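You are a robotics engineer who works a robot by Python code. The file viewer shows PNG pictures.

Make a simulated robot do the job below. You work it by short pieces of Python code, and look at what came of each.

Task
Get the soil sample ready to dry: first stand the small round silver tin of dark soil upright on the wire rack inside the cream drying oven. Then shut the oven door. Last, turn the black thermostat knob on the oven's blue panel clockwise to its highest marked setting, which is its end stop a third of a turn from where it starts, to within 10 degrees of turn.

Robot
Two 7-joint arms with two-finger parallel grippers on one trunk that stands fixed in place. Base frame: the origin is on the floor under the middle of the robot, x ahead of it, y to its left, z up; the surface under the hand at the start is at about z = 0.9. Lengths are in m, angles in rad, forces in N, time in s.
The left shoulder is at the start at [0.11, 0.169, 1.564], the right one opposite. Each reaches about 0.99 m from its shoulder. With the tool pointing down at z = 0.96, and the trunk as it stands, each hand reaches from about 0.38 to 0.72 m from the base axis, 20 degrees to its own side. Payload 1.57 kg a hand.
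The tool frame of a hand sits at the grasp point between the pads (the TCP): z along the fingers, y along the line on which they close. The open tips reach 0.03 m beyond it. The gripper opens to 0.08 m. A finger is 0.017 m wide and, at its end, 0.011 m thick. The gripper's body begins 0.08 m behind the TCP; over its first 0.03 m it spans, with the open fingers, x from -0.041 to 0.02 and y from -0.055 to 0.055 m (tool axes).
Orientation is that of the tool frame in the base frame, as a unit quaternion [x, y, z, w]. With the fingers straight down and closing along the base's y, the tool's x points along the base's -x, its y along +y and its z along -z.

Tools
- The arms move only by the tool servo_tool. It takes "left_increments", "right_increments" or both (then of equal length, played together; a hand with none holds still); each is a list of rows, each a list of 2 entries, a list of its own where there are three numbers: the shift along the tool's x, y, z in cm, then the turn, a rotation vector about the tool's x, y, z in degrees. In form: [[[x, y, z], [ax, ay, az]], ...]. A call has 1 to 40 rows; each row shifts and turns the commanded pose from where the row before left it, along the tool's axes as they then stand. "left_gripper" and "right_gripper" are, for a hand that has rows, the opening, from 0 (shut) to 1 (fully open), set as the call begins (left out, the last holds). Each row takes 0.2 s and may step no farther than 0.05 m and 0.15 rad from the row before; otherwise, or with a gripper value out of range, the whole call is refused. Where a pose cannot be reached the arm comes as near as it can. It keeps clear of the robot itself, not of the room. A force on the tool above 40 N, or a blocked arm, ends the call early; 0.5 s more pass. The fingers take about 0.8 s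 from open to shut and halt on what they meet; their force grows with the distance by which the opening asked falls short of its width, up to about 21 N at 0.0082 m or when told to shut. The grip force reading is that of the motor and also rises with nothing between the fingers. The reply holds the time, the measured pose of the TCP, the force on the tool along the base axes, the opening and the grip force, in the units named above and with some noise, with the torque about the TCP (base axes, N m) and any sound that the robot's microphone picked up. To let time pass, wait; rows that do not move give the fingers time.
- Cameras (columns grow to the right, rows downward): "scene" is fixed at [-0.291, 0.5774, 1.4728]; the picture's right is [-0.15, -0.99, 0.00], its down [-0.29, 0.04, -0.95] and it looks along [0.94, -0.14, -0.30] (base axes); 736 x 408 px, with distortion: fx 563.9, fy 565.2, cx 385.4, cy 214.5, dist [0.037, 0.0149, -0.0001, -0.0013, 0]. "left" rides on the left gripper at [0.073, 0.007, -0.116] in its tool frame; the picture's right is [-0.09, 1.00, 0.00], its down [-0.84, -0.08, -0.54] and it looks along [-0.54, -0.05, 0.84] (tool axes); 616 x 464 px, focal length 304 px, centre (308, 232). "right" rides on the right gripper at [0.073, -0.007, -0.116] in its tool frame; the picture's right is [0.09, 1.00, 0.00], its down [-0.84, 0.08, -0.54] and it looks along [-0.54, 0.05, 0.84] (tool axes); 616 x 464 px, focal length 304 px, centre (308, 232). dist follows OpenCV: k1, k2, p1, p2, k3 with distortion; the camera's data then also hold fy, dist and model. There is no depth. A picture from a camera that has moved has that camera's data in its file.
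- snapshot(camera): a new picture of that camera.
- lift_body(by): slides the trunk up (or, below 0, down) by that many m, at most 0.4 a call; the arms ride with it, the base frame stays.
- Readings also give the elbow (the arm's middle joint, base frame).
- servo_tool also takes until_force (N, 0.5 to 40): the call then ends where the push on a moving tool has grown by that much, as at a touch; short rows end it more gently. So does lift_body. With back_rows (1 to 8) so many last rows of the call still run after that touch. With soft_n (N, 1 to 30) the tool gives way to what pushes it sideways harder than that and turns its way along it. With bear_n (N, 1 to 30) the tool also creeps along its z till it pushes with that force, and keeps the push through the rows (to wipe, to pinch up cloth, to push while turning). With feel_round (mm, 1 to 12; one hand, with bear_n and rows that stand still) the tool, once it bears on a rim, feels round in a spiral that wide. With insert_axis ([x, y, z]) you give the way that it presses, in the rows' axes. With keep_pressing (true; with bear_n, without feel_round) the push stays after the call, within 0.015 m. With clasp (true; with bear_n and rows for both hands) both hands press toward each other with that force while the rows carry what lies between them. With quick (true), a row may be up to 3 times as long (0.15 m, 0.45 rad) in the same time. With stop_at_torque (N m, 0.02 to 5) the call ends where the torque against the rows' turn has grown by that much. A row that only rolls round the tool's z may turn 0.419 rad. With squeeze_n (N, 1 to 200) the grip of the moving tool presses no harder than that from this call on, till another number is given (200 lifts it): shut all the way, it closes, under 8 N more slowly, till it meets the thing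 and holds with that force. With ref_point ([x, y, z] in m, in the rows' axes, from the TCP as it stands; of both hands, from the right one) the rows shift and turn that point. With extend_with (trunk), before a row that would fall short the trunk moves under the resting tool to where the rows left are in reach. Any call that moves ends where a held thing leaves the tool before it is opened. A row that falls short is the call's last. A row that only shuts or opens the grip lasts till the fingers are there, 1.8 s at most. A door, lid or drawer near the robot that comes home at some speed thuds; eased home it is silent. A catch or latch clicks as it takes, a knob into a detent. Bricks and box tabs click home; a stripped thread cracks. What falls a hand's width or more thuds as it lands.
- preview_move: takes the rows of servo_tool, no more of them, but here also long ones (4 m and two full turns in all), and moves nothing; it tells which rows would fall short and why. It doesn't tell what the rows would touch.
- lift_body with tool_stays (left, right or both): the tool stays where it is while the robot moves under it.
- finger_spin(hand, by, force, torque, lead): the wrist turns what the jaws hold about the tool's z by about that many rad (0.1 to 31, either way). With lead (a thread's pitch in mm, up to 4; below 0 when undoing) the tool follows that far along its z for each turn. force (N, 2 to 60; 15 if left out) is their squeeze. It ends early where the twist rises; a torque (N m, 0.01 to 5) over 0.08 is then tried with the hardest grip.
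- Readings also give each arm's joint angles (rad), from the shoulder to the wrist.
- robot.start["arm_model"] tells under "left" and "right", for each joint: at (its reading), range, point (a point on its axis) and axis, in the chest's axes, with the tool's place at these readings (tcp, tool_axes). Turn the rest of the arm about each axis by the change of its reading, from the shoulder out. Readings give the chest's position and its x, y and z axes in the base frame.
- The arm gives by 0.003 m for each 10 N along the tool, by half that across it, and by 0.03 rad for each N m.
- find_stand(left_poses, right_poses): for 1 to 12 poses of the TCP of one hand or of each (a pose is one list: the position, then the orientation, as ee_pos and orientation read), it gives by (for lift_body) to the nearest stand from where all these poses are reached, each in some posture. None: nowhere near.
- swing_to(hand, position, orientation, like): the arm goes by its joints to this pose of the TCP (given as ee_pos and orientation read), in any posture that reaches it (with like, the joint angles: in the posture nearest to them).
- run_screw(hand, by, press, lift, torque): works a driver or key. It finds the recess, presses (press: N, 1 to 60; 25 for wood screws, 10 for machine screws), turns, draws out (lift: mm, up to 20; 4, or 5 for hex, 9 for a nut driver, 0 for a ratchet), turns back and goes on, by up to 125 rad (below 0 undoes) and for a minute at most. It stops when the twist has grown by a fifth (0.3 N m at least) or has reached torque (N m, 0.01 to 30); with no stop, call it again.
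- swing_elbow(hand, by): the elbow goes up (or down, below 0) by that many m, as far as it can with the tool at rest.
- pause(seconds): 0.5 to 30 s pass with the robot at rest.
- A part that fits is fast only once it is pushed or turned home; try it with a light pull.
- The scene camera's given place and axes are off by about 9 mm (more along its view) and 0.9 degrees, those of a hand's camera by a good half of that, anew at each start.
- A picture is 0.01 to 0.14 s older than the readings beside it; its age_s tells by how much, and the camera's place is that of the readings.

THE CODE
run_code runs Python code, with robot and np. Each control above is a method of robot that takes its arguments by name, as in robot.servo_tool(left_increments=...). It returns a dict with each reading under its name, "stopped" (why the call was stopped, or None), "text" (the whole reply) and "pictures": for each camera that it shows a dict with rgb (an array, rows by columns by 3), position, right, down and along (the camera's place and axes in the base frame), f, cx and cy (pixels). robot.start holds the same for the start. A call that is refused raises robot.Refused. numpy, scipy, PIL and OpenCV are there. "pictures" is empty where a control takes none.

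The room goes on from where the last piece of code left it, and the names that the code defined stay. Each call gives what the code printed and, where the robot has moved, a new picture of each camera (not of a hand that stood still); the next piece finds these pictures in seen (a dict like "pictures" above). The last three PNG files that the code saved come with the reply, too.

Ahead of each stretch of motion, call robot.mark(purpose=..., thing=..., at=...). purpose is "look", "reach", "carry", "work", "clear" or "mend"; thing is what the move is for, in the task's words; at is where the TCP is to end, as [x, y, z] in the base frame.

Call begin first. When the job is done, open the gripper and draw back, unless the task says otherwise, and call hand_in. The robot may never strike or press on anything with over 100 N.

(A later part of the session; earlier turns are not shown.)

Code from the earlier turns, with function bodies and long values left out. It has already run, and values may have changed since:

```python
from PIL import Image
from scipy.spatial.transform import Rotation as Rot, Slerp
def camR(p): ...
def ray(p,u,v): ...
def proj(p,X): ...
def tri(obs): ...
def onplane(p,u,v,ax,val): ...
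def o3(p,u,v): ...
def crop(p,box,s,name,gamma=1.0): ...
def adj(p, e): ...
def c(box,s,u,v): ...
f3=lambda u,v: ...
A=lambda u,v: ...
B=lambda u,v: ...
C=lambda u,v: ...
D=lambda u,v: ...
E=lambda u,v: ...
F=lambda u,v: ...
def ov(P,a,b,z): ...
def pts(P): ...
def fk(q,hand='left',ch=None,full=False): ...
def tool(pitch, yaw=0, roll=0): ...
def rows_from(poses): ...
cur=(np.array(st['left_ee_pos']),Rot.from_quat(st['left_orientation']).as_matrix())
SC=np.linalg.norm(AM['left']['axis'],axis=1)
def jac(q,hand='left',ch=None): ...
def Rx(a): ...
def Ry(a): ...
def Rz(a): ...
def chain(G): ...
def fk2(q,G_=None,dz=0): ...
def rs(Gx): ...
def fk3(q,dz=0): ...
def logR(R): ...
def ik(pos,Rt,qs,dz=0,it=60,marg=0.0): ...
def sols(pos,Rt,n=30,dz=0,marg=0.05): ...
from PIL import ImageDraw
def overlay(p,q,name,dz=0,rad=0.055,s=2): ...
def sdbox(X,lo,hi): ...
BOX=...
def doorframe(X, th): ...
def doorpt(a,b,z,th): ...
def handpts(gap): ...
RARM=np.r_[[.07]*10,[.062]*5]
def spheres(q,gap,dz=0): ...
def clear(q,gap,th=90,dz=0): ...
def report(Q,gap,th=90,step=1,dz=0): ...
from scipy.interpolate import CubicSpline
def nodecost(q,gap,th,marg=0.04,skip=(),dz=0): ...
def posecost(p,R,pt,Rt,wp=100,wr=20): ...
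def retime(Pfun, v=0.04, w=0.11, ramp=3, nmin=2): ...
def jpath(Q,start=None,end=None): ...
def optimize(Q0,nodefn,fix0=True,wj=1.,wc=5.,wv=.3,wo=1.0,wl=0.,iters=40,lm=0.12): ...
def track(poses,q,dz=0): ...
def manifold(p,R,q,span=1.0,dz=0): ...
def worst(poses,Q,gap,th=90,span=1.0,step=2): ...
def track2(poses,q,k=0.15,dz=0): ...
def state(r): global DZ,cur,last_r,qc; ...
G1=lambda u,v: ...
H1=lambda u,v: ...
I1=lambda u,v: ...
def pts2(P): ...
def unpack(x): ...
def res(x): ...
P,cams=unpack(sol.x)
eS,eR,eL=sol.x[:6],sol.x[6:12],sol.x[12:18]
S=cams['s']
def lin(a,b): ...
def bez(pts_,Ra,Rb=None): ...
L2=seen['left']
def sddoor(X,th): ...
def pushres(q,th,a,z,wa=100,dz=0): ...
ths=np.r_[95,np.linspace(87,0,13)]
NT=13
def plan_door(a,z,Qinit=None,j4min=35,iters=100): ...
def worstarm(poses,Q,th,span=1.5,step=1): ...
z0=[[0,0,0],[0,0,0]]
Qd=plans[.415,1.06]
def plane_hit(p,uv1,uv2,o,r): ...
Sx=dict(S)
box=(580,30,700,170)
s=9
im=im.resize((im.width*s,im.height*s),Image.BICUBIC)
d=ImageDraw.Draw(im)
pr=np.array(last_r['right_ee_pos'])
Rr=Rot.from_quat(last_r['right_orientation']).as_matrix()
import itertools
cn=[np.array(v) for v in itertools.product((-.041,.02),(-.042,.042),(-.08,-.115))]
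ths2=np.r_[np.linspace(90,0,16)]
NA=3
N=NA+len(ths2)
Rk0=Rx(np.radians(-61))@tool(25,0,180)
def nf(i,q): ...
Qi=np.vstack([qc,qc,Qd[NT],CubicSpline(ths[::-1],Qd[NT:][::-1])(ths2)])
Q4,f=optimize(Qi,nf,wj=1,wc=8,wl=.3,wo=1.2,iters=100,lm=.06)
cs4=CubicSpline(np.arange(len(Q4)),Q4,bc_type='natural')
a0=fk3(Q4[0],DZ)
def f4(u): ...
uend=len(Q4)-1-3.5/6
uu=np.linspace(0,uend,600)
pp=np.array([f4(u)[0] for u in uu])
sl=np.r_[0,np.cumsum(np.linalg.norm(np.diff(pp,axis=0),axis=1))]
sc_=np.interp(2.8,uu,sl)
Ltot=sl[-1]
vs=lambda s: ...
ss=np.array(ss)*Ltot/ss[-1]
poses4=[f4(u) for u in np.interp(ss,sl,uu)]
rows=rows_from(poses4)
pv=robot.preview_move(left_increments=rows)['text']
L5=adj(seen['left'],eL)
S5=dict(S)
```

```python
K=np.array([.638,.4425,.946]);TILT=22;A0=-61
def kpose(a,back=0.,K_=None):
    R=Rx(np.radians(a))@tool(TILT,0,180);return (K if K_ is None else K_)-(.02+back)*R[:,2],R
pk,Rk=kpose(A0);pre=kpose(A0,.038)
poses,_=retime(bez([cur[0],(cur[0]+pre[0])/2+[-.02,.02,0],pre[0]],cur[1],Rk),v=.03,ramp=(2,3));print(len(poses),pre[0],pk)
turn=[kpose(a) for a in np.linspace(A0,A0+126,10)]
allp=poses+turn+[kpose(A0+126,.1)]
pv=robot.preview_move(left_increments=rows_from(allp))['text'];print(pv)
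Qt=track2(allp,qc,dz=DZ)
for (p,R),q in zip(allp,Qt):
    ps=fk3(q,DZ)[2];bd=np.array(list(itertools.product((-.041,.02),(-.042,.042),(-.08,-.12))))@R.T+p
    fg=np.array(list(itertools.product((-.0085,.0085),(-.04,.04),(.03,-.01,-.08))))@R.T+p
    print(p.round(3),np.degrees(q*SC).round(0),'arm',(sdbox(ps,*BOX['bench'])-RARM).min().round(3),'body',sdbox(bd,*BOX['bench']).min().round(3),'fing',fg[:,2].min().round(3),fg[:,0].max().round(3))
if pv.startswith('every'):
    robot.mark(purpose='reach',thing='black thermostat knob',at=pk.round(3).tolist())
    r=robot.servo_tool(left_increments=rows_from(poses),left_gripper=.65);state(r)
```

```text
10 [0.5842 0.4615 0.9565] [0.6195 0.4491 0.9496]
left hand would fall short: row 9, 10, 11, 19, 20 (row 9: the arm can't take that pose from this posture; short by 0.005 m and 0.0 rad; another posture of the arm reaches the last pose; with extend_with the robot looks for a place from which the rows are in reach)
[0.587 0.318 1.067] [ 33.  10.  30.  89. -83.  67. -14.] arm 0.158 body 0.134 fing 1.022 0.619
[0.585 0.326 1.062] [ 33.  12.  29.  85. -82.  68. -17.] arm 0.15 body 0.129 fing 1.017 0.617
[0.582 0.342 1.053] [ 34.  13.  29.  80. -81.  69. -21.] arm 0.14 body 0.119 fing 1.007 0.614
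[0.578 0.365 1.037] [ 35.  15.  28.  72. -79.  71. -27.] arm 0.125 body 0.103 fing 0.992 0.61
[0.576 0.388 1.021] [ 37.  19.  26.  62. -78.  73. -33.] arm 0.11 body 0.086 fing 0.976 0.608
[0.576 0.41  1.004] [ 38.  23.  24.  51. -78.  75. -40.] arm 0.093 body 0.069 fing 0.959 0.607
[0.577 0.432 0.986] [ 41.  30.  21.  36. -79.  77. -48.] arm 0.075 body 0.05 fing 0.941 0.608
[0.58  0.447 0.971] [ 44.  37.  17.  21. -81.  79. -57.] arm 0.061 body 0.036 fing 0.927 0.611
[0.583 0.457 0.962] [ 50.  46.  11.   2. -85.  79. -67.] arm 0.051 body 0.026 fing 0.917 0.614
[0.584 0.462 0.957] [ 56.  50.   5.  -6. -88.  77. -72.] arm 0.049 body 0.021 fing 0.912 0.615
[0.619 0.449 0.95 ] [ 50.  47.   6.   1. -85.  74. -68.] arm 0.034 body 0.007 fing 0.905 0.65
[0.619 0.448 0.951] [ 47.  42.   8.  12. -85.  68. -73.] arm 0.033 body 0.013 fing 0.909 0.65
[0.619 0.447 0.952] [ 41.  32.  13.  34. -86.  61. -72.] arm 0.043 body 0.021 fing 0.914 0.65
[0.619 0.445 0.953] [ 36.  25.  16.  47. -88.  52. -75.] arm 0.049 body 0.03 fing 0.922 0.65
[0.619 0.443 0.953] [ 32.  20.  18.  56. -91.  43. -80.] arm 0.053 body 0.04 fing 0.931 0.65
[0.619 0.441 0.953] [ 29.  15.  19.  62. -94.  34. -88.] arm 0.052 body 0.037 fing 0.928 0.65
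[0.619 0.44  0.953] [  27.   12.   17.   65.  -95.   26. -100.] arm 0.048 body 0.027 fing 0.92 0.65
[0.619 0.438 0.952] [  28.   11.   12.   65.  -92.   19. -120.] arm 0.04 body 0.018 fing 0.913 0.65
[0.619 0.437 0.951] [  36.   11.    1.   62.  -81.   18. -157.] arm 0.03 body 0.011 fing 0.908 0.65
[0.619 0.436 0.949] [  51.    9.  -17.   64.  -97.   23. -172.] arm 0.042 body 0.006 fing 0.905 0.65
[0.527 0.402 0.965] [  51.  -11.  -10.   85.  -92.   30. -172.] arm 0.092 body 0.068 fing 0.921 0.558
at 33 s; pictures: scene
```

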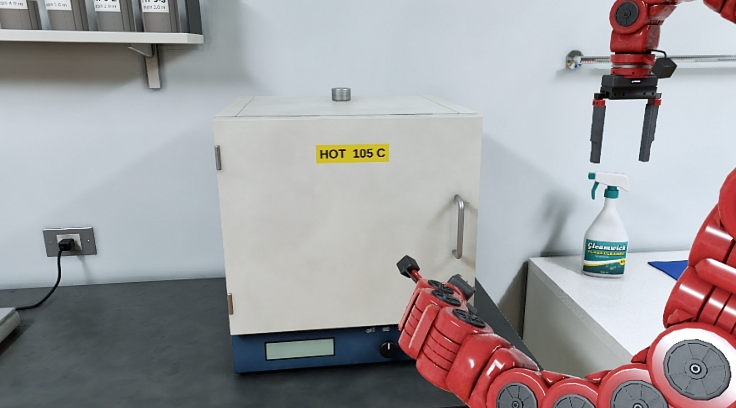

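```python
for dn in(.06,.08,.10,.115):
    c2=(cur[0]-[0,0,dn],cur[1])
    poses,_=retime(bez([c2[0],(c2[0]+pre[0])/2+[-.015,0,0],pre[0]],cur[1],Rk),v=.03,ramp=(2,3))
    allp=poses+[kpose(a) for a in np.linspace(A0,A0+128,12)]+[kpose(A0+128,.1)]
    print(dn,robot.preview_move(left_increments=rows_from(allp))['text'])
    Qt=track2(allp,qc,dz=DZ-dn)
    for i in(0,len(poses)-1,len(poses),len(poses)+4,len(poses)+8,len(allp)-2,len(allp)-1):
        q=Qt[i];ps=fk3(q,DZ-dn)[2];print(allp[i][0].round(3),np.degrees(q*SC).round(0),'arm',(sdbox(ps,*BOX['bench'])-RARM).min().round(3),'low',ps[ps[:,2].argmin()].round(2),'elbow',ps[8].round(2))
```

```text
0.06 every row is in reach
[0.587 0.318 1.007] [ 33.  10.  30.  89. -83.  67. -14.] arm 0.101 low [0.45 0.39 1.05] elbow [0.16 0.31 1.07]
[0.584 0.462 0.957] [ 42.  32.  22.  37. -77.  77. -43.] arm 0.046 low [0.44 0.51 0.98] elbow [0.21 0.36 1.09]
[0.619 0.449 0.95 ] [ 40.  37.  18.  29. -79.  74. -47.] arm 0.021 low [0.48 0.5  0.98] elbow [0.24 0.36 1.1 ]
[0.619 0.444 0.953] [ 27.  18.  31.  67. -88.  47. -57.] arm 0.051 low [0.48 0.46 1.01] elbow [0.19 0.32 1.08]
[0.619 0.439 0.952] [  15.    5.   35.   80. -117.   18.  -64.] arm 0.043 low [0.48 0.41 1.  ] elbow [0.16 0.29 1.07]
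[0.619 0.436 0.949] [  14.    4.   24.   74. -145.   -2.  -79.] arm 0.016 low [0.48 0.38 0.97] elbow [0.16 0.26 1.05]
[0.527 0.401 0.964] [  26.  -15.   20.  102. -143.    5.  -87.] arm 0.09 low [0.38 0.35 0.99] elbow [0.07 0.22 1.04]
0.08 every row is in reach
[0.587 0.318 0.987] [ 33.  10.  30.  89. -83.  67. -14.] arm 0.082 low [0.45 0.39 1.03] elbow [0.16 0.31 1.05]
[0.584 0.462 0.957] [ 41.  30.  25.  45. -76.  76. -37.] arm 0.046 low [0.44 0.51 0.98] elbow [0.2  0.36 1.07]
[0.619 0.449 0.95 ] [ 38.  34.  21.  38. -78.  73. -41.] arm 0.021 low [0.48 0.5  0.98] elbow [0.23 0.35 1.08]
[0.619 0.444 0.953] [ 27.  17.  33.  72. -90.  48. -51.] arm 0.051 low [0.48 0.46 1.01] elbow [0.18 0.32 1.06]
[0.619 0.439 0.952] [  16.    4.   38.   86. -124.   21.  -53.] arm 0.043 low [0.48 0.41 1.  ] elbow [0.16 0.3  1.05]
[0.619 0.436 0.949] [  17.    3.   22.   81. -157.    4.  -69.] arm 0.016 low [0.48 0.38 0.97] elbow [0.16 0.26 1.03]
[0.527 0.401 0.964] [  28.  -16.   21.  108. -154.   10.  -74.] arm 0.09 low [0.38 0.35 0.99] elbow [0.07 0.22 1.02]
0.1 every row is in reach
[0.587 0.318 0.967] [ 33.  10.  30.  89. -83.  67. -14.] arm 0.064 low [0.45 0.39 1.01] elbow [0.16 0.31 1.03]
[0.584 0.462 0.957] [ 40.  28.  27.  51. -76.  75. -32.] arm 0.046 low [0.44 0.51 0.98] elbow [0.19 0.36 1.05]
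[0.619 0.449 0.95 ] [ 37.  32.  23.  45. -78.  72. -35.] arm 0.021 low [0.48 0.5  0.98] elbow [0.22 0.35 1.05]
[0.619 0.444 0.953] [ 28.  16.  35.  77. -91.  49. -45.] arm 0.051 low [0.48 0.46 1.01] elbow [0.18 0.33 1.05]
[0.619 0.439 0.952] [  18.    4.   40.   91. -129.   24.  -46.] arm 0.043 low [0.48 0.41 1.  ] elbow [0.16 0.3  1.04]
[0.619 0.436 0.949] [  18.    2.   23.   87. -164.    9.  -62.] arm 0.016 low [0.48 0.38 0.97] elbow [0.16 0.26 1.01]
[0.527 0.401 0.964] [  29.  -16.   23.  113. -160.   14.  -66.] arm 0.09 low [0.38 0.35 0.99] elbow [0.07 0.22 1.01]
0.115 every row is in reach
[0.587 0.318 0.952] [ 33.  10.  30.  89. -83.  67. -14.] arm 0.051 low [0.45 0.39 1.  ] elbow [0.16 0.31 1.02]
[0.584 0.462 0.957] [ 40.  27.  28.  55. -75.  75. -28.] arm 0.046 low [0.44 0.51 0.98] elbow [0.19 0.36 1.04]
[0.619 0.449 0.95 ] [ 37.  30.  25.  50. -78.  71. -31.] arm 0.021 low [0.48 0.5  0.98] elbow [0.22 0.35 1.04]
[0.619 0.444 0.953] [ 28.  16.  37.  80. -92.  49. -41.] arm 0.051 low [0.48 0.46 1.01] elbow [0.18 0.33 1.04]
[0.619 0.439 0.952] [  19.    4.   41.   95. -131.   27.  -42.] arm 0.043 low [0.48 0.41 1.  ] elbow [0.15 0.31 1.03]
[0.619 0.436 0.949] [  20.    2.   23.   92. -164.   12.  -61.] arm 0.016 low [0.48 0.38 0.97] elbow [0.16 0.26 1.  ]
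[0.527 0.401 0.964] [  30.  -16.   24.  118. -161.   17.  -64.] arm 0.09 low [0.11 0.25 0.98] elbow [0.07 0.22 1.  ]
at 33 s; pictures: scene
```

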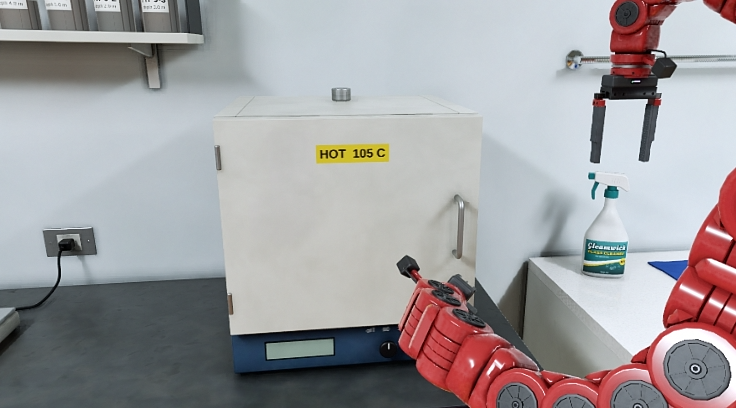

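```python
A0=-62;TILT=23;pk,Rk=kpose(A0);pre=kpose(A0,.038)
robot.mark(purpose='reach',thing='black thermostat knob',at=pk.round(3).tolist())
r=robot.lift_body(by=-0.07);state(r)
poses,_=retime(bez([cur[0],(cur[0]+pre[0])/2+[-.015,.01,.005],pre[0]],cur[1],Rk),v=.03,ramp=(2,3))
allp=poses+[kpose(a) for a in np.linspace(A0,A0+126,12)]+[kpose(A0+126,.1)]
pv=robot.preview_move(left_increments=rows_from(allp))['text'];print(pv)
if pv.startswith('every') and r['stopped'] is None:
    r=robot.servo_tool(left_increments=rows_from(poses),left_gripper=.65);state(r)
    print('miss',cur[0]-pre[0],np.degrees(logR(cur[1]@Rk.T)))
```

```text
time_s: 34.1
left_ee_pos: [0.5867, 0.3184, 0.9979]
left_orientation: [0.779, 0.197, 0.436, 0.405]
left_wrist_force: [-0.4, 0.3, 0.1]
left_wrist_torque: [-0.02, -0.04, -0.01]
left_finger_gap: 0.0001
left_gripper_force: 11.4
left_joint angles: [0.606, 0.063, 0.239, 0.391, -1.492, 0.398, -0.244]
left_elbow: [0.2004, 0.3445, 1.0489]
right_ee_pos: [0.6481, 0.0254, 1.241]
right_orientation: [0.0, 1.0, 0.0, -0.002]
right_wrist_force: [-0.4, -0.5, -0.6]
right_wrist_torque: [-0.04, -0.04, -0.02]
right_finger_gap: 0.08
right_gripper_force: 0.0
right_joint angles: [0.262, 0.642, -0.38, 0.063, 0.279, -0.691, 0.604]
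right_elbow: [0.4852, -0.0853, 1.46]
trunk travel left (down, up): [-0.804, 0.086]
chest position: [0.0034, 0.0013, 1.4045]
chest axes: [[1.0, 0.0, -0.003], [0.0, 1.0, -0.001], [0.003, 0.001, 1.0]]
deg [ 35.  11.  27.  90. -85.  68. -14.] model err [-0.0025 -0.0011  0.0023] dz -0.07440000000000002
every row is in reach
time_s: 37.1
left_ee_pos: [0.5841, 0.4647, 0.954]
left_orientation: [0.712, 0.286, 0.475, 0.432]
left_wrist_force: [0.1, 0.3, 0.2]
left_wrist_torque: [0.01, -0.01, 0.01]
left_finger_gap: 0.0523
left_gripper_force: 0.1
left_joint angles: [0.747, 0.187, 0.194, 0.171, -1.361, 0.457, -0.698]
left_elbow: [0.2301, 0.409, 1.0569]
right_ee_pos: [0.6478, 0.0259, 1.2406]
right_orientation: [0.0, 1.0, -0.001, -0.002]
right_wrist_force: [-0.6, 0.8, 0.0]
right_wrist_torque: [-0.02, 0.01, -0.01]
right_finger_gap: 0.08
right_gripper_force: 0.0
right_joint angles: [0.262, 0.642, -0.382, 0.063, 0.279, -0.689, 0.604]
right_elbow: [0.4865, -0.0844, 1.4617]
left joints allow a turn about the tool's z of: [2.269, -4.538]
trunk travel left (down, up): [-0.804, 0.086]
chest position: [0.0031, 0.0015, 1.4048]
chest axes: [[1.0, 0.0, -0.0028], [0.0, 1.0, -0.0012], [0.0028, 0.0012, 1.0]]
deg [ 43.  32.  22.  39. -78.  79. -40.] model err [-0.0024 -0.0013  0.0031] dz -0.07410000000000005
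miss [-0.0005  0.0022 -0.0026] [-0.3748 -0.3028  0.1892]
at 37 s; pictures: scene, right, left
```

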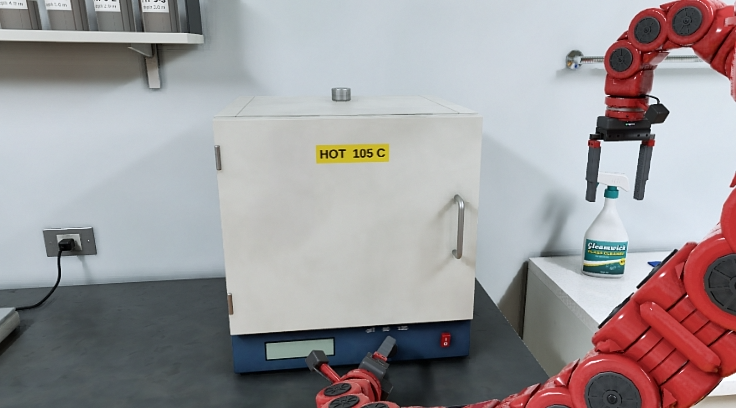

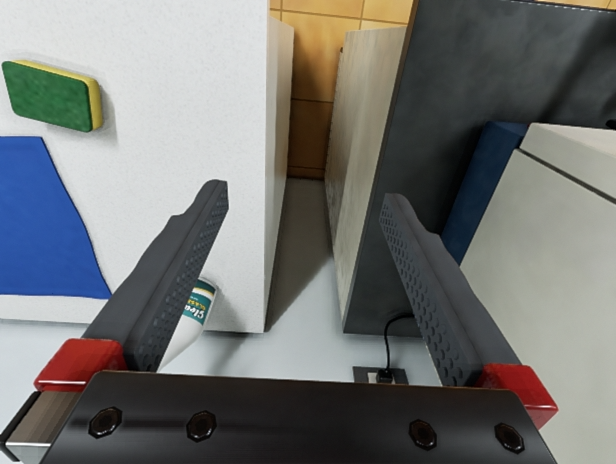

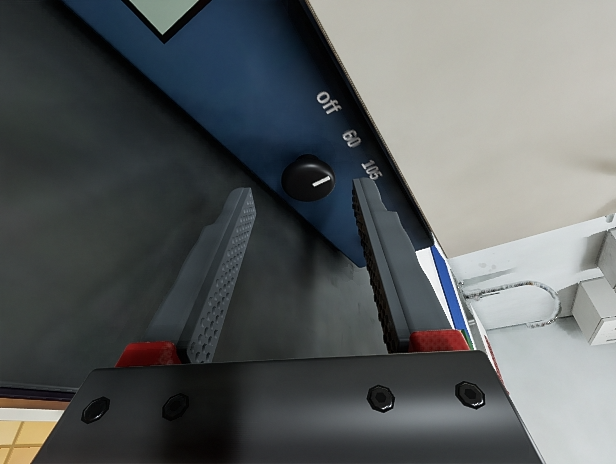

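```python
L6=adj(seen['left'],eL);L2c=adj(L2,eL)
crop(L6,(260,130,400,230),11,'c1.png',0.6);crop(L2c,(80,70,170,150),14,'c2.png',0.6)
print(proj(L6,[[.6333,.4428,.9479],[.6333,.4428,.96],K]),proj(L2c,[[.6333,.4428,.9479],[.6333,.4428,.96],K]))
```

```text
[[310.1403 182.4821]
 [327.3191 174.3185]
 [307.5235 178.4343]] [[119.4209 117.1404]
 [107.3865  97.4032]
 [124.4812 115.9083]]
at 37 s; pictures: c1.png, c2.png
```

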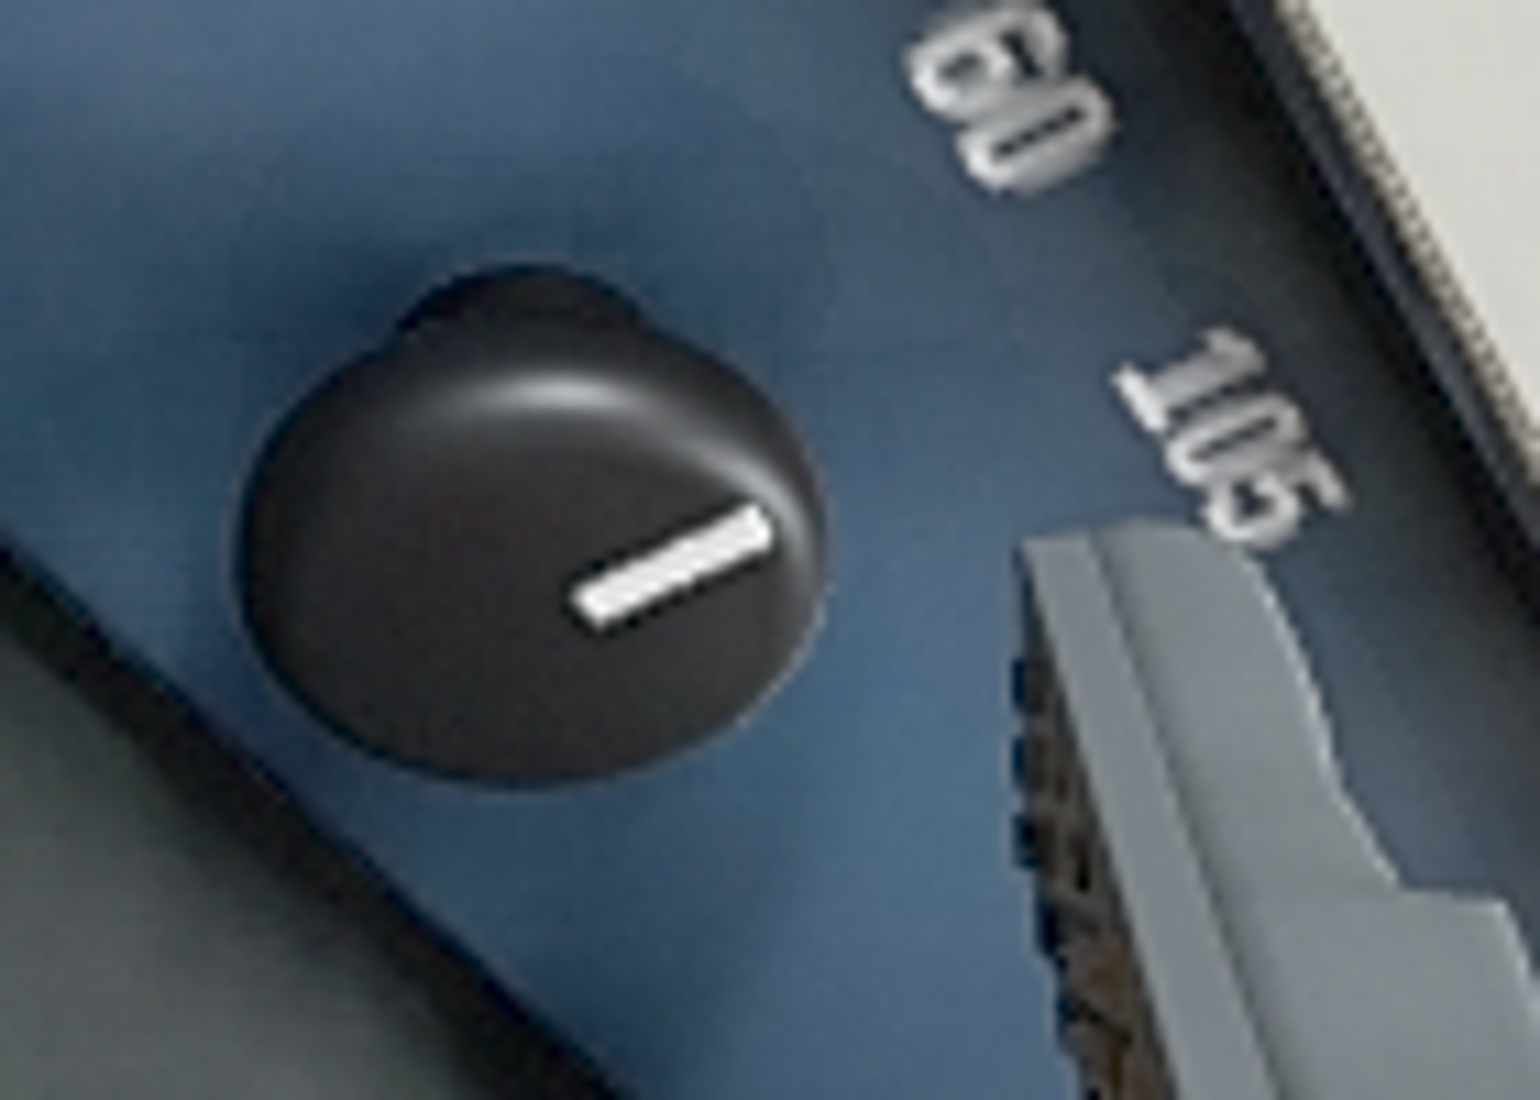

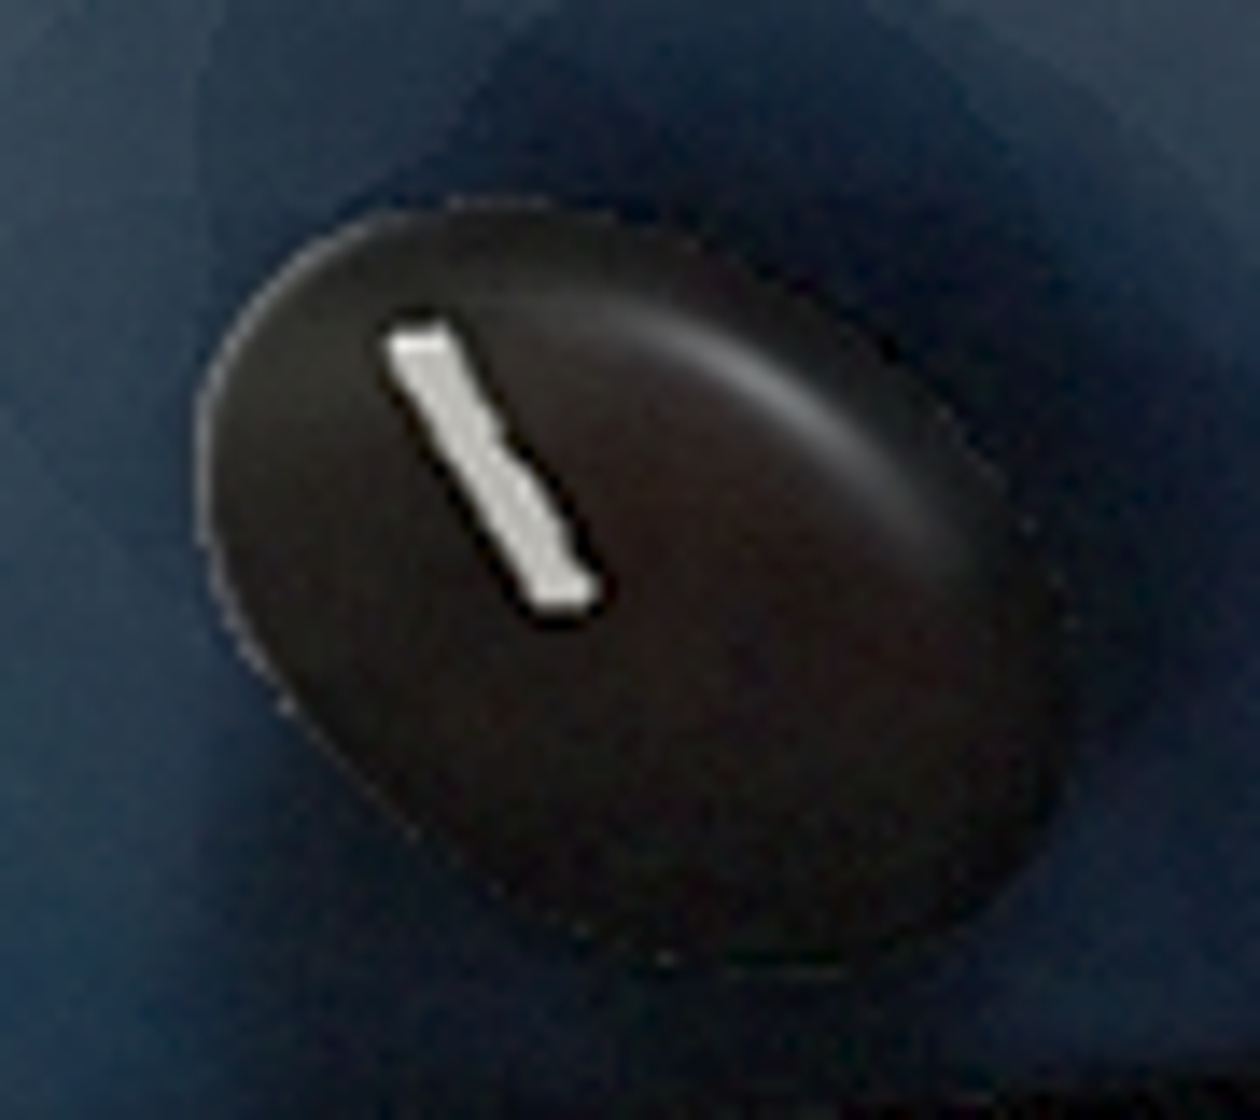

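```python
J6=lambda u,v:c((260,130),11,u,v);J2=lambda u,v:c((80,70),14,u,v)
pin_,e1=tri([(L6,*J6(582,614)),(L2c,*J2(570,610)),(cams['l1'],*H1(434,657))]);pout_,e2=tri([(L6,*J6(766,523)),(L2c,*J2(412,328)),(cams['l1'],*H1(396,582))])
print(pin_,e1,pout_,e2)
for x in(.634,.636,.638,.640):
    print(x,onplane(L6,*J6(532,560),0,x),onplane(L2c,*J2(638,588),0,x),onplane(cams['l1'],*H1(450,647),0,x),np.linalg.norm(onplane(L6,*J6(236,565),0,x)-onplane(L6,*J6(828,560),0,x)))
a,b=onplane(L6,*J6(582,614),0,pin_[0]),onplane(L6,*J6(766,523),0,pin_[0]);print(a,b,'angle cw',np.degrees(np.arctan2(-(b-a)[1],(b-a)[2])))
print('60 label',tri([(L6,*J6(1010,100)),(cams['l1'],*H1(353,381))]))
print('in tool',cur[1].T@(a-cur[0]))
```

```text
[0.6322 0.4412 0.9493] [[1.1, -0.9], [-0.2, 2.6], [0.3, -0.8]] [0.6327 0.4411 0.9611] [[1.3, -1.1], [-0.4, 2.7], [0.6, -0.6]]
0.634 [0.634  0.4444 0.9474] [0.634  0.438  0.9506] [0.634  0.4399 0.9487] 0.03283548833142899
0.636 [0.636  0.4427 0.9463] [0.636  0.4393 0.9496] [0.636  0.4409 0.9473] 0.03334099308043994
0.638 [0.638  0.4409 0.9452] [0.638  0.4406 0.9487] [0.638  0.442  0.9458] 0.03384649782945088
0.64 [0.64   0.4391 0.9442] [0.64   0.4419 0.9477] [0.64   0.443  0.9444] 0.03435200257846173
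[0.6322 0.4409 0.9483] [0.6322 0.4412 0.9603] angle cw -1.523079377406797
60 label (array([0.6514, 0.4439, 0.9789]), [[0.2, -0.3], [0.1, 0.2]])
in tool [-0.0034  0.0058  0.0536]
at 37 s; pictures: none, as the robot has not moved
```

```python
K=np.array([.6375,.4412,.946]);pk,Rk=kpose(A0)
poses,_=retime(lin(cur,(pk,Rk)),v=.013,ramp=(1,2));print(len(poses))
robot.mark(purpose='reach',thing='black thermostat knob',at=pk.round(3).tolist())
r=robot.servo_tool(left_increments=rows_from(poses));state(r)
print('miss',cur[0]-pk,np.degrees(logR(cur[1]@Rk.T)))
if r['stopped'] is None and np.linalg.norm(cur[0]-pk)<.004 and np.linalg.norm(r['left_wrist_force'])<4:
    r=robot.servo_tool(left_increments=[z0],left_gripper=0.0,squeeze_n=18);state(r)
    print('miss',cur[0]-pk,np.degrees(logR(cur[1]@Rk.T)))
```

```text
6
time_s: 38.5
left_ee_pos: [0.6197, 0.4475, 0.9513]
left_orientation: [0.716, 0.286, 0.472, 0.429]
left_wrist_force: [0.1, 0.0, 0.2]
left_wrist_torque: [0.0, -0.02, 0.0]
left_finger_gap: 0.0523
left_gripper_force: 0.1
left_joint angles: [0.691, 0.199, 0.171, 0.159, -1.389, 0.433, -0.714]
left_elbow: [0.2547, 0.4004, 1.0599]
right_ee_pos: [0.6478, 0.0258, 1.2406]
right_orientation: [0.0, 1.0, -0.001, -0.002]
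right_wrist_force: [-0.1, -0.1, -0.2]
right_wrist_torque: [0.01, 0.03, -0.04]
right_finger_gap: 0.08
right_gripper_force: 0.0
right_joint angles: [0.264, 0.642, -0.382, 0.063, 0.279, -0.691, 0.604]
right_elbow: [0.487, -0.083, 1.4592]
left joints allow a turn about the tool's z of: [2.269, -4.538]
trunk travel left (down, up): [-0.804, 0.086]
chest position: [0.0032, 0.0015, 1.4048]
chest axes: [[1.0, 0.0, -0.0029], [0.0, 1.0, -0.0011], [0.0029, 0.0011, 1.0]]
deg [ 40.  34.  20.  36. -80.  74. -41.] model err [-0.003  -0.0038  0.0029] dz -0.07410000000000005
miss [ 0.0006 -0.0006  0.0016] [-0.0301  0.2572  0.0739]
time_s: 39.7
left_ee_pos: [0.6182, 0.4477, 0.9501]
left_orientation: [0.716, 0.285, 0.473, 0.426]
left_wrist_force: [-2.0, 2.4, 0.1]
left_mean force: [-0.36, 1.03, -0.56]
left_wrist_torque: [-0.01, 0.21, 0.07]
left_finger_gap: 0.0334
left_gripper_force: 17.3
left_joint angles: [0.691, 0.199, 0.171, 0.159, -1.389, 0.429, -0.721]
left_elbow: [0.2555, 0.3987, 1.0596]
right_ee_pos: [0.6466, 0.0256, 1.2408]
right_orientation: [0.0, 1.0, -0.001, -0.002]
right_wrist_force: [0.2, 0.0, -1.1]
right_mean force: [-0.17, -0.1, -0.18]
right_wrist_torque: [-0.01, 0.01, 0.03]
right_finger_gap: 0.08
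right_gripper_force: 0.1
right_joint angles: [0.265, 0.642, -0.382, 0.065, 0.279, -0.691, 0.604]
right_elbow: [0.487, -0.083, 1.4592]
left joints allow a turn about the tool's z of: [2.269, -4.538]
trunk travel left (down, up): [-0.804, 0.086]
chest position: [0.0035, 0.0021, 1.4052]
chest axes: [[1.0, 0.0002, -0.003], [-0.0002, 1.0, -0.0016], [0.003, 0.0016, 1.0]]
deg [ 40.  34.  20.  36. -80.  74. -41.] model err [-0.0009 -0.001   0.0038] dz -0.0737000000000001
miss [-0.0009 -0.0004  0.0004] [0.3025 0.2241 0.204 ]
at 40 s; pictures: scene, left
```

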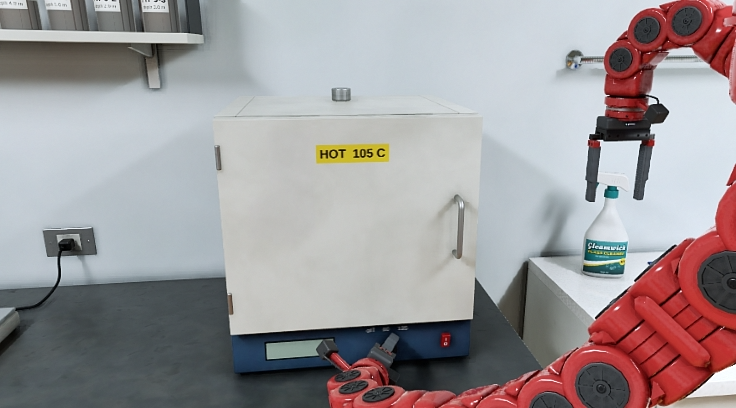

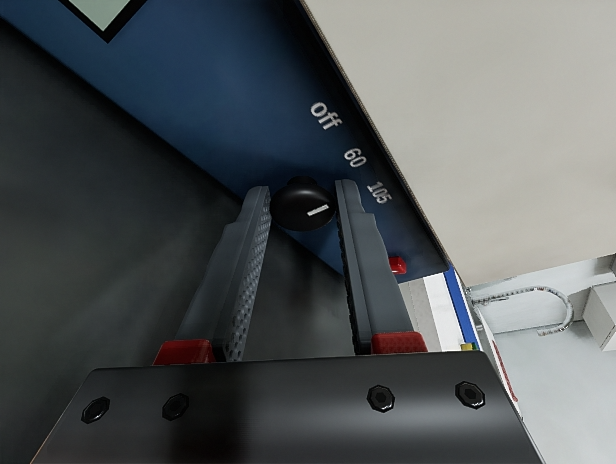

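```python
Lg=adj(seen['left'],eL);g0=cur
steps=[3,6]+[8]*12+[6,4,3,2,2,2,2];ang=np.r_[0,np.cumsum(steps)];print(ang)
poses=[kpose(A0+a) for a in ang];rows=rows_from(poses)
pv=robot.preview_move(left_increments=rows)['text'];print(pv)
if pv.startswith('every'):
    robot.mark(purpose='work',thing='black thermostat knob',at=kpose(A0+120)[0].round(3).tolist())
    r=robot.servo_tool(left_increments=rows,stop_at_torque=0.25);state(r)
    print('turned',np.degrees(logR(cur[1]@g0[1].T)))
```

```text
[  0   3   9  17  25  33  41  49  57  65  73  81  89  97 105 111 115 118 120 122 124 126]
every row is in reach
time_s: 44.2
left_ee_pos: [0.6192, 0.4321, 0.9501]
left_orientation: [0.729, -0.274, 0.478, -0.406]
left_wrist_force: [0.1, -2.5, -5.8]
left_wrist_torque: [-0.04, 0.08, -0.01]
left_finger_gap: 0.0336
left_gripper_force: 16.7
left_joint angles: [0.311, 0.014, 0.194, 0.372, -2.756, 0.058, -1.058]
left_elbow: [0.2043, 0.2836, 1.0163]
right_ee_pos: [0.6466, 0.0254, 1.2407]
right_orientation: [0.0, 1.0, -0.001, -0.002]
right_wrist_force: [0.3, -0.9, 0.0]
right_wrist_torque: [0.0, 0.03, 0.0]
right_finger_gap: 0.08
right_gripper_force: 0.0
right_joint angles: [0.267, 0.641, -0.386, 0.065, 0.278, -0.689, 0.606]
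right_elbow: [0.4866, -0.0861, 1.461]
left joints allow a turn about the tool's z of: [2.094, -6.109]
trunk travel left (down, up): [-0.805, 0.085]
chest position: [0.0052, 0.0004, 1.4056]
chest axes: [[1.0, 0.0001, -0.003], [-0.0001, 1.0, -0.0009], [0.003, 0.0009, 1.0]]
heard: click, click
stopped in row 21 (left hand): the torque grew by the amount asked; the commanded pose is now the measured one
deg [  18.    2.   22.   85. -158.   10.  -61.] model err [-0.0021 -0.0029  0.0038] dz -0.07330000000000014
turned [120.3539   0.2158  -1.1497]
at 44 s; pictures: scene, left
```

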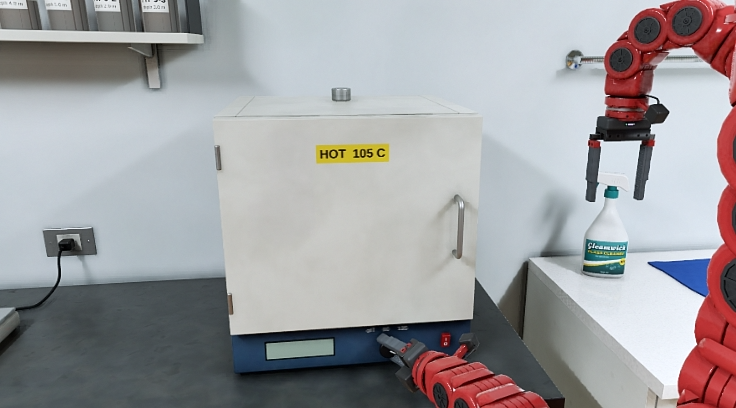

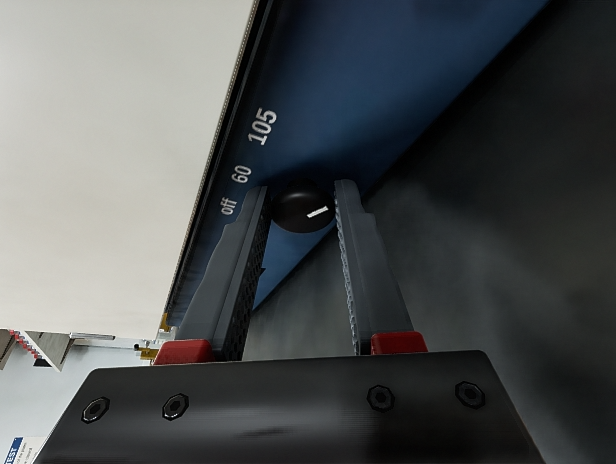

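```python
def pointer(p,x=.6322):
    a=np.array(p['rgb']).astype(float);g=a.min(2);uv=proj(p,[x,.4412,.946])[0];rad=p['f']*.017/np.linalg.norm(np.array([x,.4412,.946])-p['position'])
    vv,uu=np.nonzero(g>130);m=np.hypot(uu-uv[0],vv-uv[1])<rad*1.0;X=np.array([onplane(p,u,v,0,x) for u,v in zip(uu[m],vv[m])])[:,1:]
    d=np.linalg.svd(X-X.mean(0))[2][0];d*=np.sign(d@(X.mean(0)-[.4412,.946]));return m.sum(),round(float(np.degrees(np.arctan2(-d[0],d[1]))),1)
L7=adj(seen['left'],eL);print(pointer(L6),pointer(Lg),pointer(L7))
pend=cur[0]-.14*cur[1][:,2]+[0,0,.05]
poses,_=retime(bez([cur[0],cur[0]-.07*cur[1][:,2]+[0,0,.003],pend],cur[1]),v=.03,ramp=(2,2));rows=rows_from(poses)
pv=robot.preview_move(left_increments=rows)['text'];print(pv,pend)
if pv.startswith('every') and abs(pointer(L7)[1]-120)<7:
    robot.mark(purpose='clear',thing='black thermostat knob',at=pend.round(3).tolist())
    r=robot.servo_tool(left_increments=[z0],left_gripper=.62);print(r['left_finger_gap'],r['left_wrist_force'])
    if r['left_finger_gap']>.045: r=robot.servo_tool(left_increments=rows)
    state(r)
```

```text
(np.int64(65), -55.2) (np.int64(75), 1.2) (np.int64(73), 120.6)
every row is in reach [0.4905 0.3859 1.03  ]
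0.0497 [0.9, 1.1, -0.2]
time_s: 47.9
left_ee_pos: [0.4906, 0.3844, 1.0299]
left_orientation: [0.73, -0.27, 0.48, -0.405]
left_wrist_force: [-0.5, -0.1, -0.4]
left_wrist_torque: [0.0, 0.03, 0.03]
left_finger_gap: 0.0497
left_gripper_force: 0.1
left_joint angles: [0.737, -0.136, 0.161, 0.59, -2.555, 0.192, -1.319]
left_elbow: [0.0915, 0.2153, 1.0305]
right_ee_pos: [0.6475, 0.0253, 1.2398]
right_orientation: [-0.001, 1.0, 0.0, -0.002]
right_wrist_force: [-0.6, -0.1, 0.0]
right_wrist_torque: [-0.03, -0.02, -0.01]
right_finger_gap: 0.08
right_gripper_force: 0.0
right_joint angles: [0.26, 0.642, -0.38, 0.061, 0.278, -0.688, 0.602]
right_elbow: [0.4838, -0.0875, 1.4599]
left joints allow a turn about the tool's z of: [2.269, -5.585]
trunk travel left (down, up): [-0.805, 0.085]
chest position: [0.0025, 0.0017, 1.4051]
chest axes: [[1.0, 0.0, -0.0022], [0.0, 1.0, -0.0005], [0.0022, 0.0005, 1.0]]
deg [  42.  -23.   18.  135. -146.   33.  -76.] model err [-0.0029 -0.0014  0.0016] dz -0.07380000000000009
at 48 s; pictures: scene, left
```

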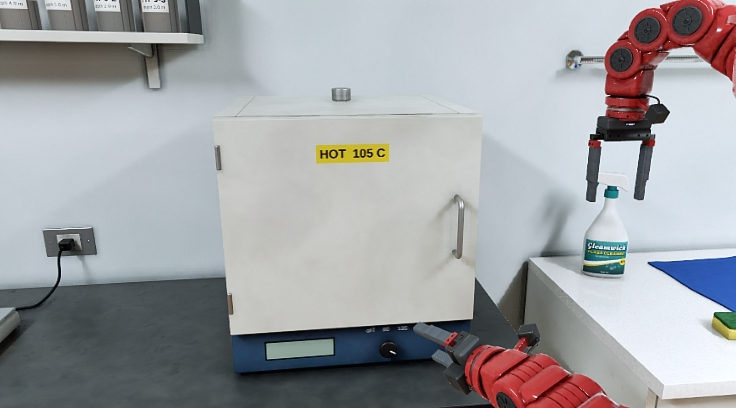

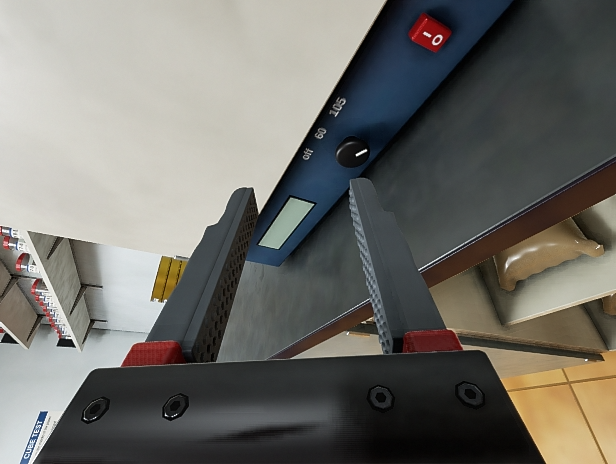

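```python
L8=adj(seen['left'],eL);S8=dict(S);S8['rgb']=seen['scene']['rgb']
print(pointer(L8))
crop(L8,(320,125,390,185),16,'c1.png',.7);crop(S8,(355,315,425,370),16,'c2.png',.7);crop(S8,(400,85,500,145),10,'c3.png',1.6)
```

```text
(np.int64(32), 153.6)
at 48 s; pictures: c1.png, c2.png, c3.png
```

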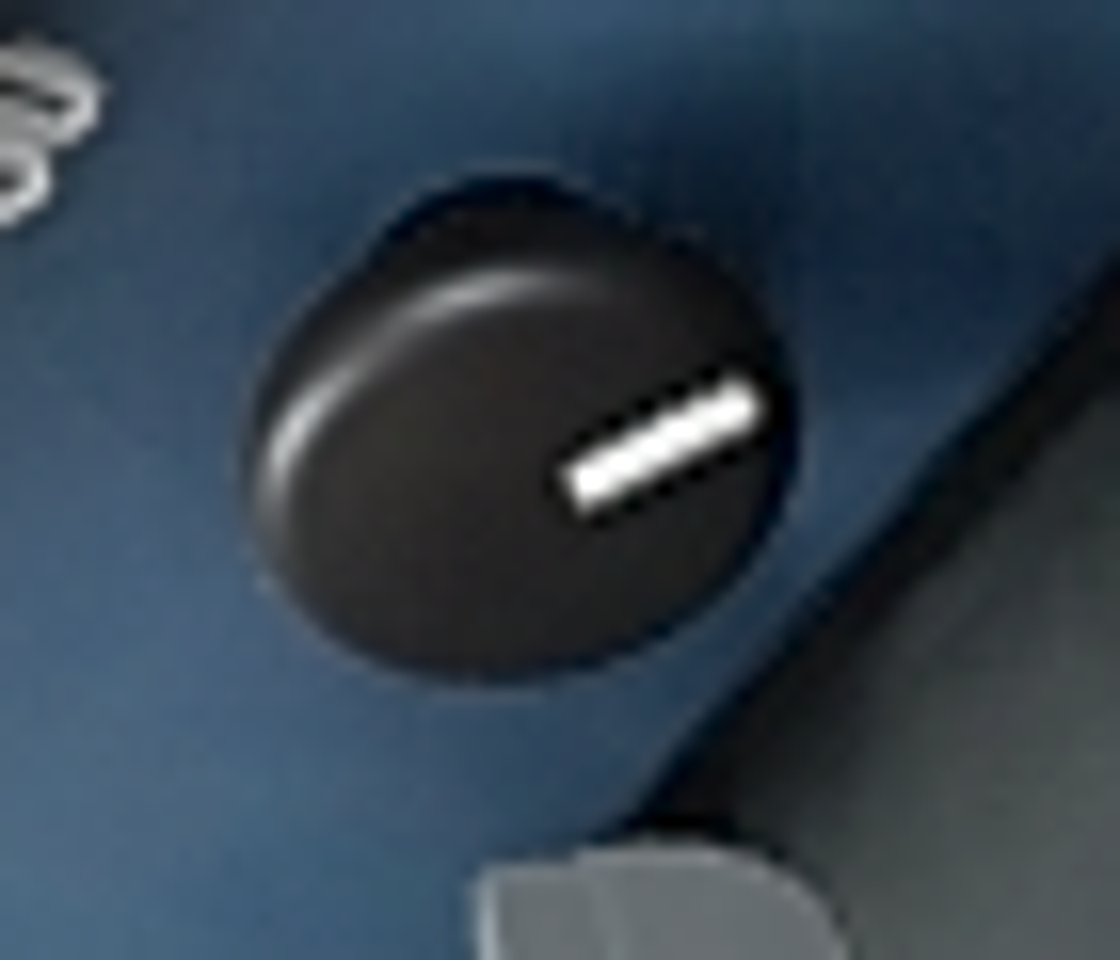

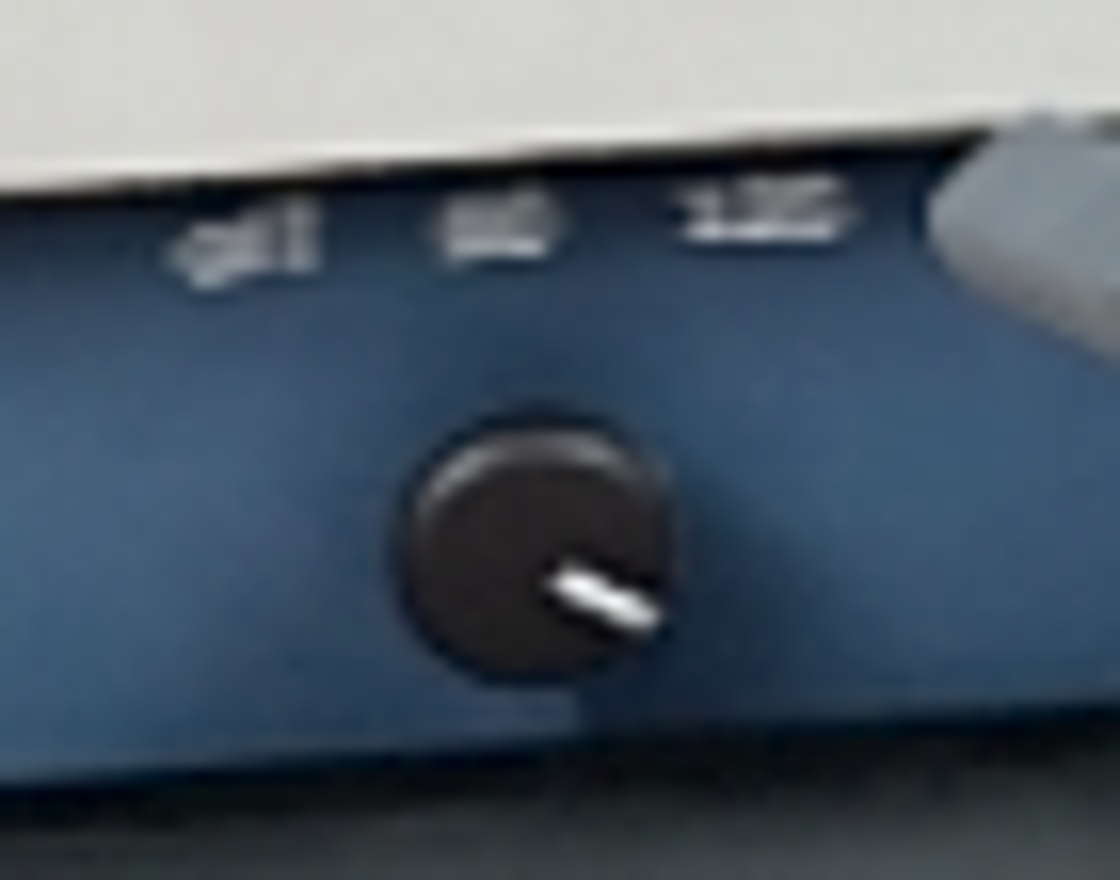

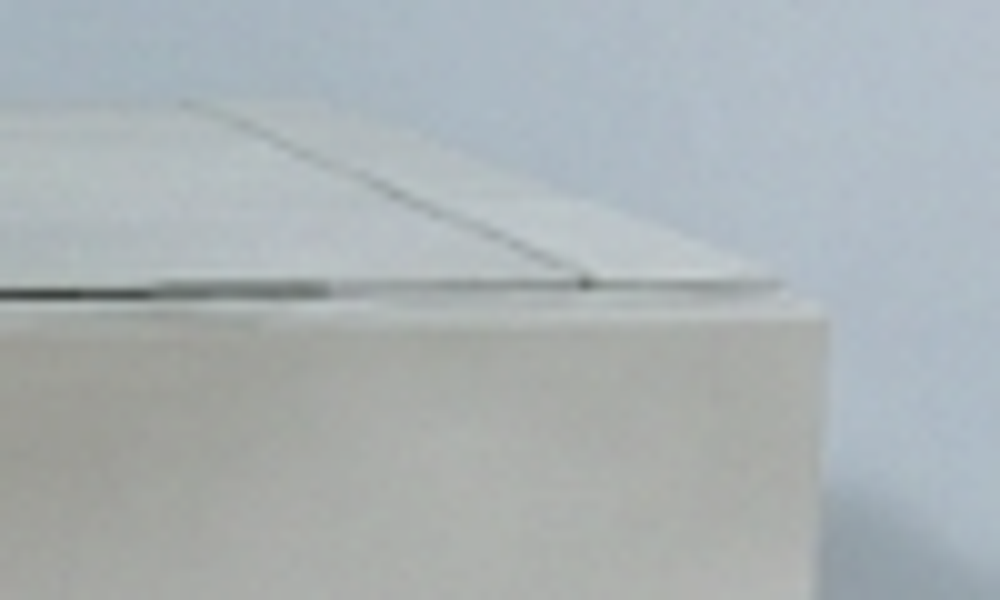

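```python
for p,box,a,b in((L8,(320,125),(570,492),(755,395)),(S8,(355,315),(555,575),(660,620))):
    A_,B_=onplane(p,*c(box,16,*a),0,.6322),onplane(p,*c(box,16,*b),0,.6322);d=B_-A_;print(np.degrees(np.arctan2(-d[1],d[2])))
```

```text
118.11225270354326
118.89718500225878
at 48 s; pictures: none, as the robot has not moved
```

Request:
hand_in()

```text
Handed in.
```

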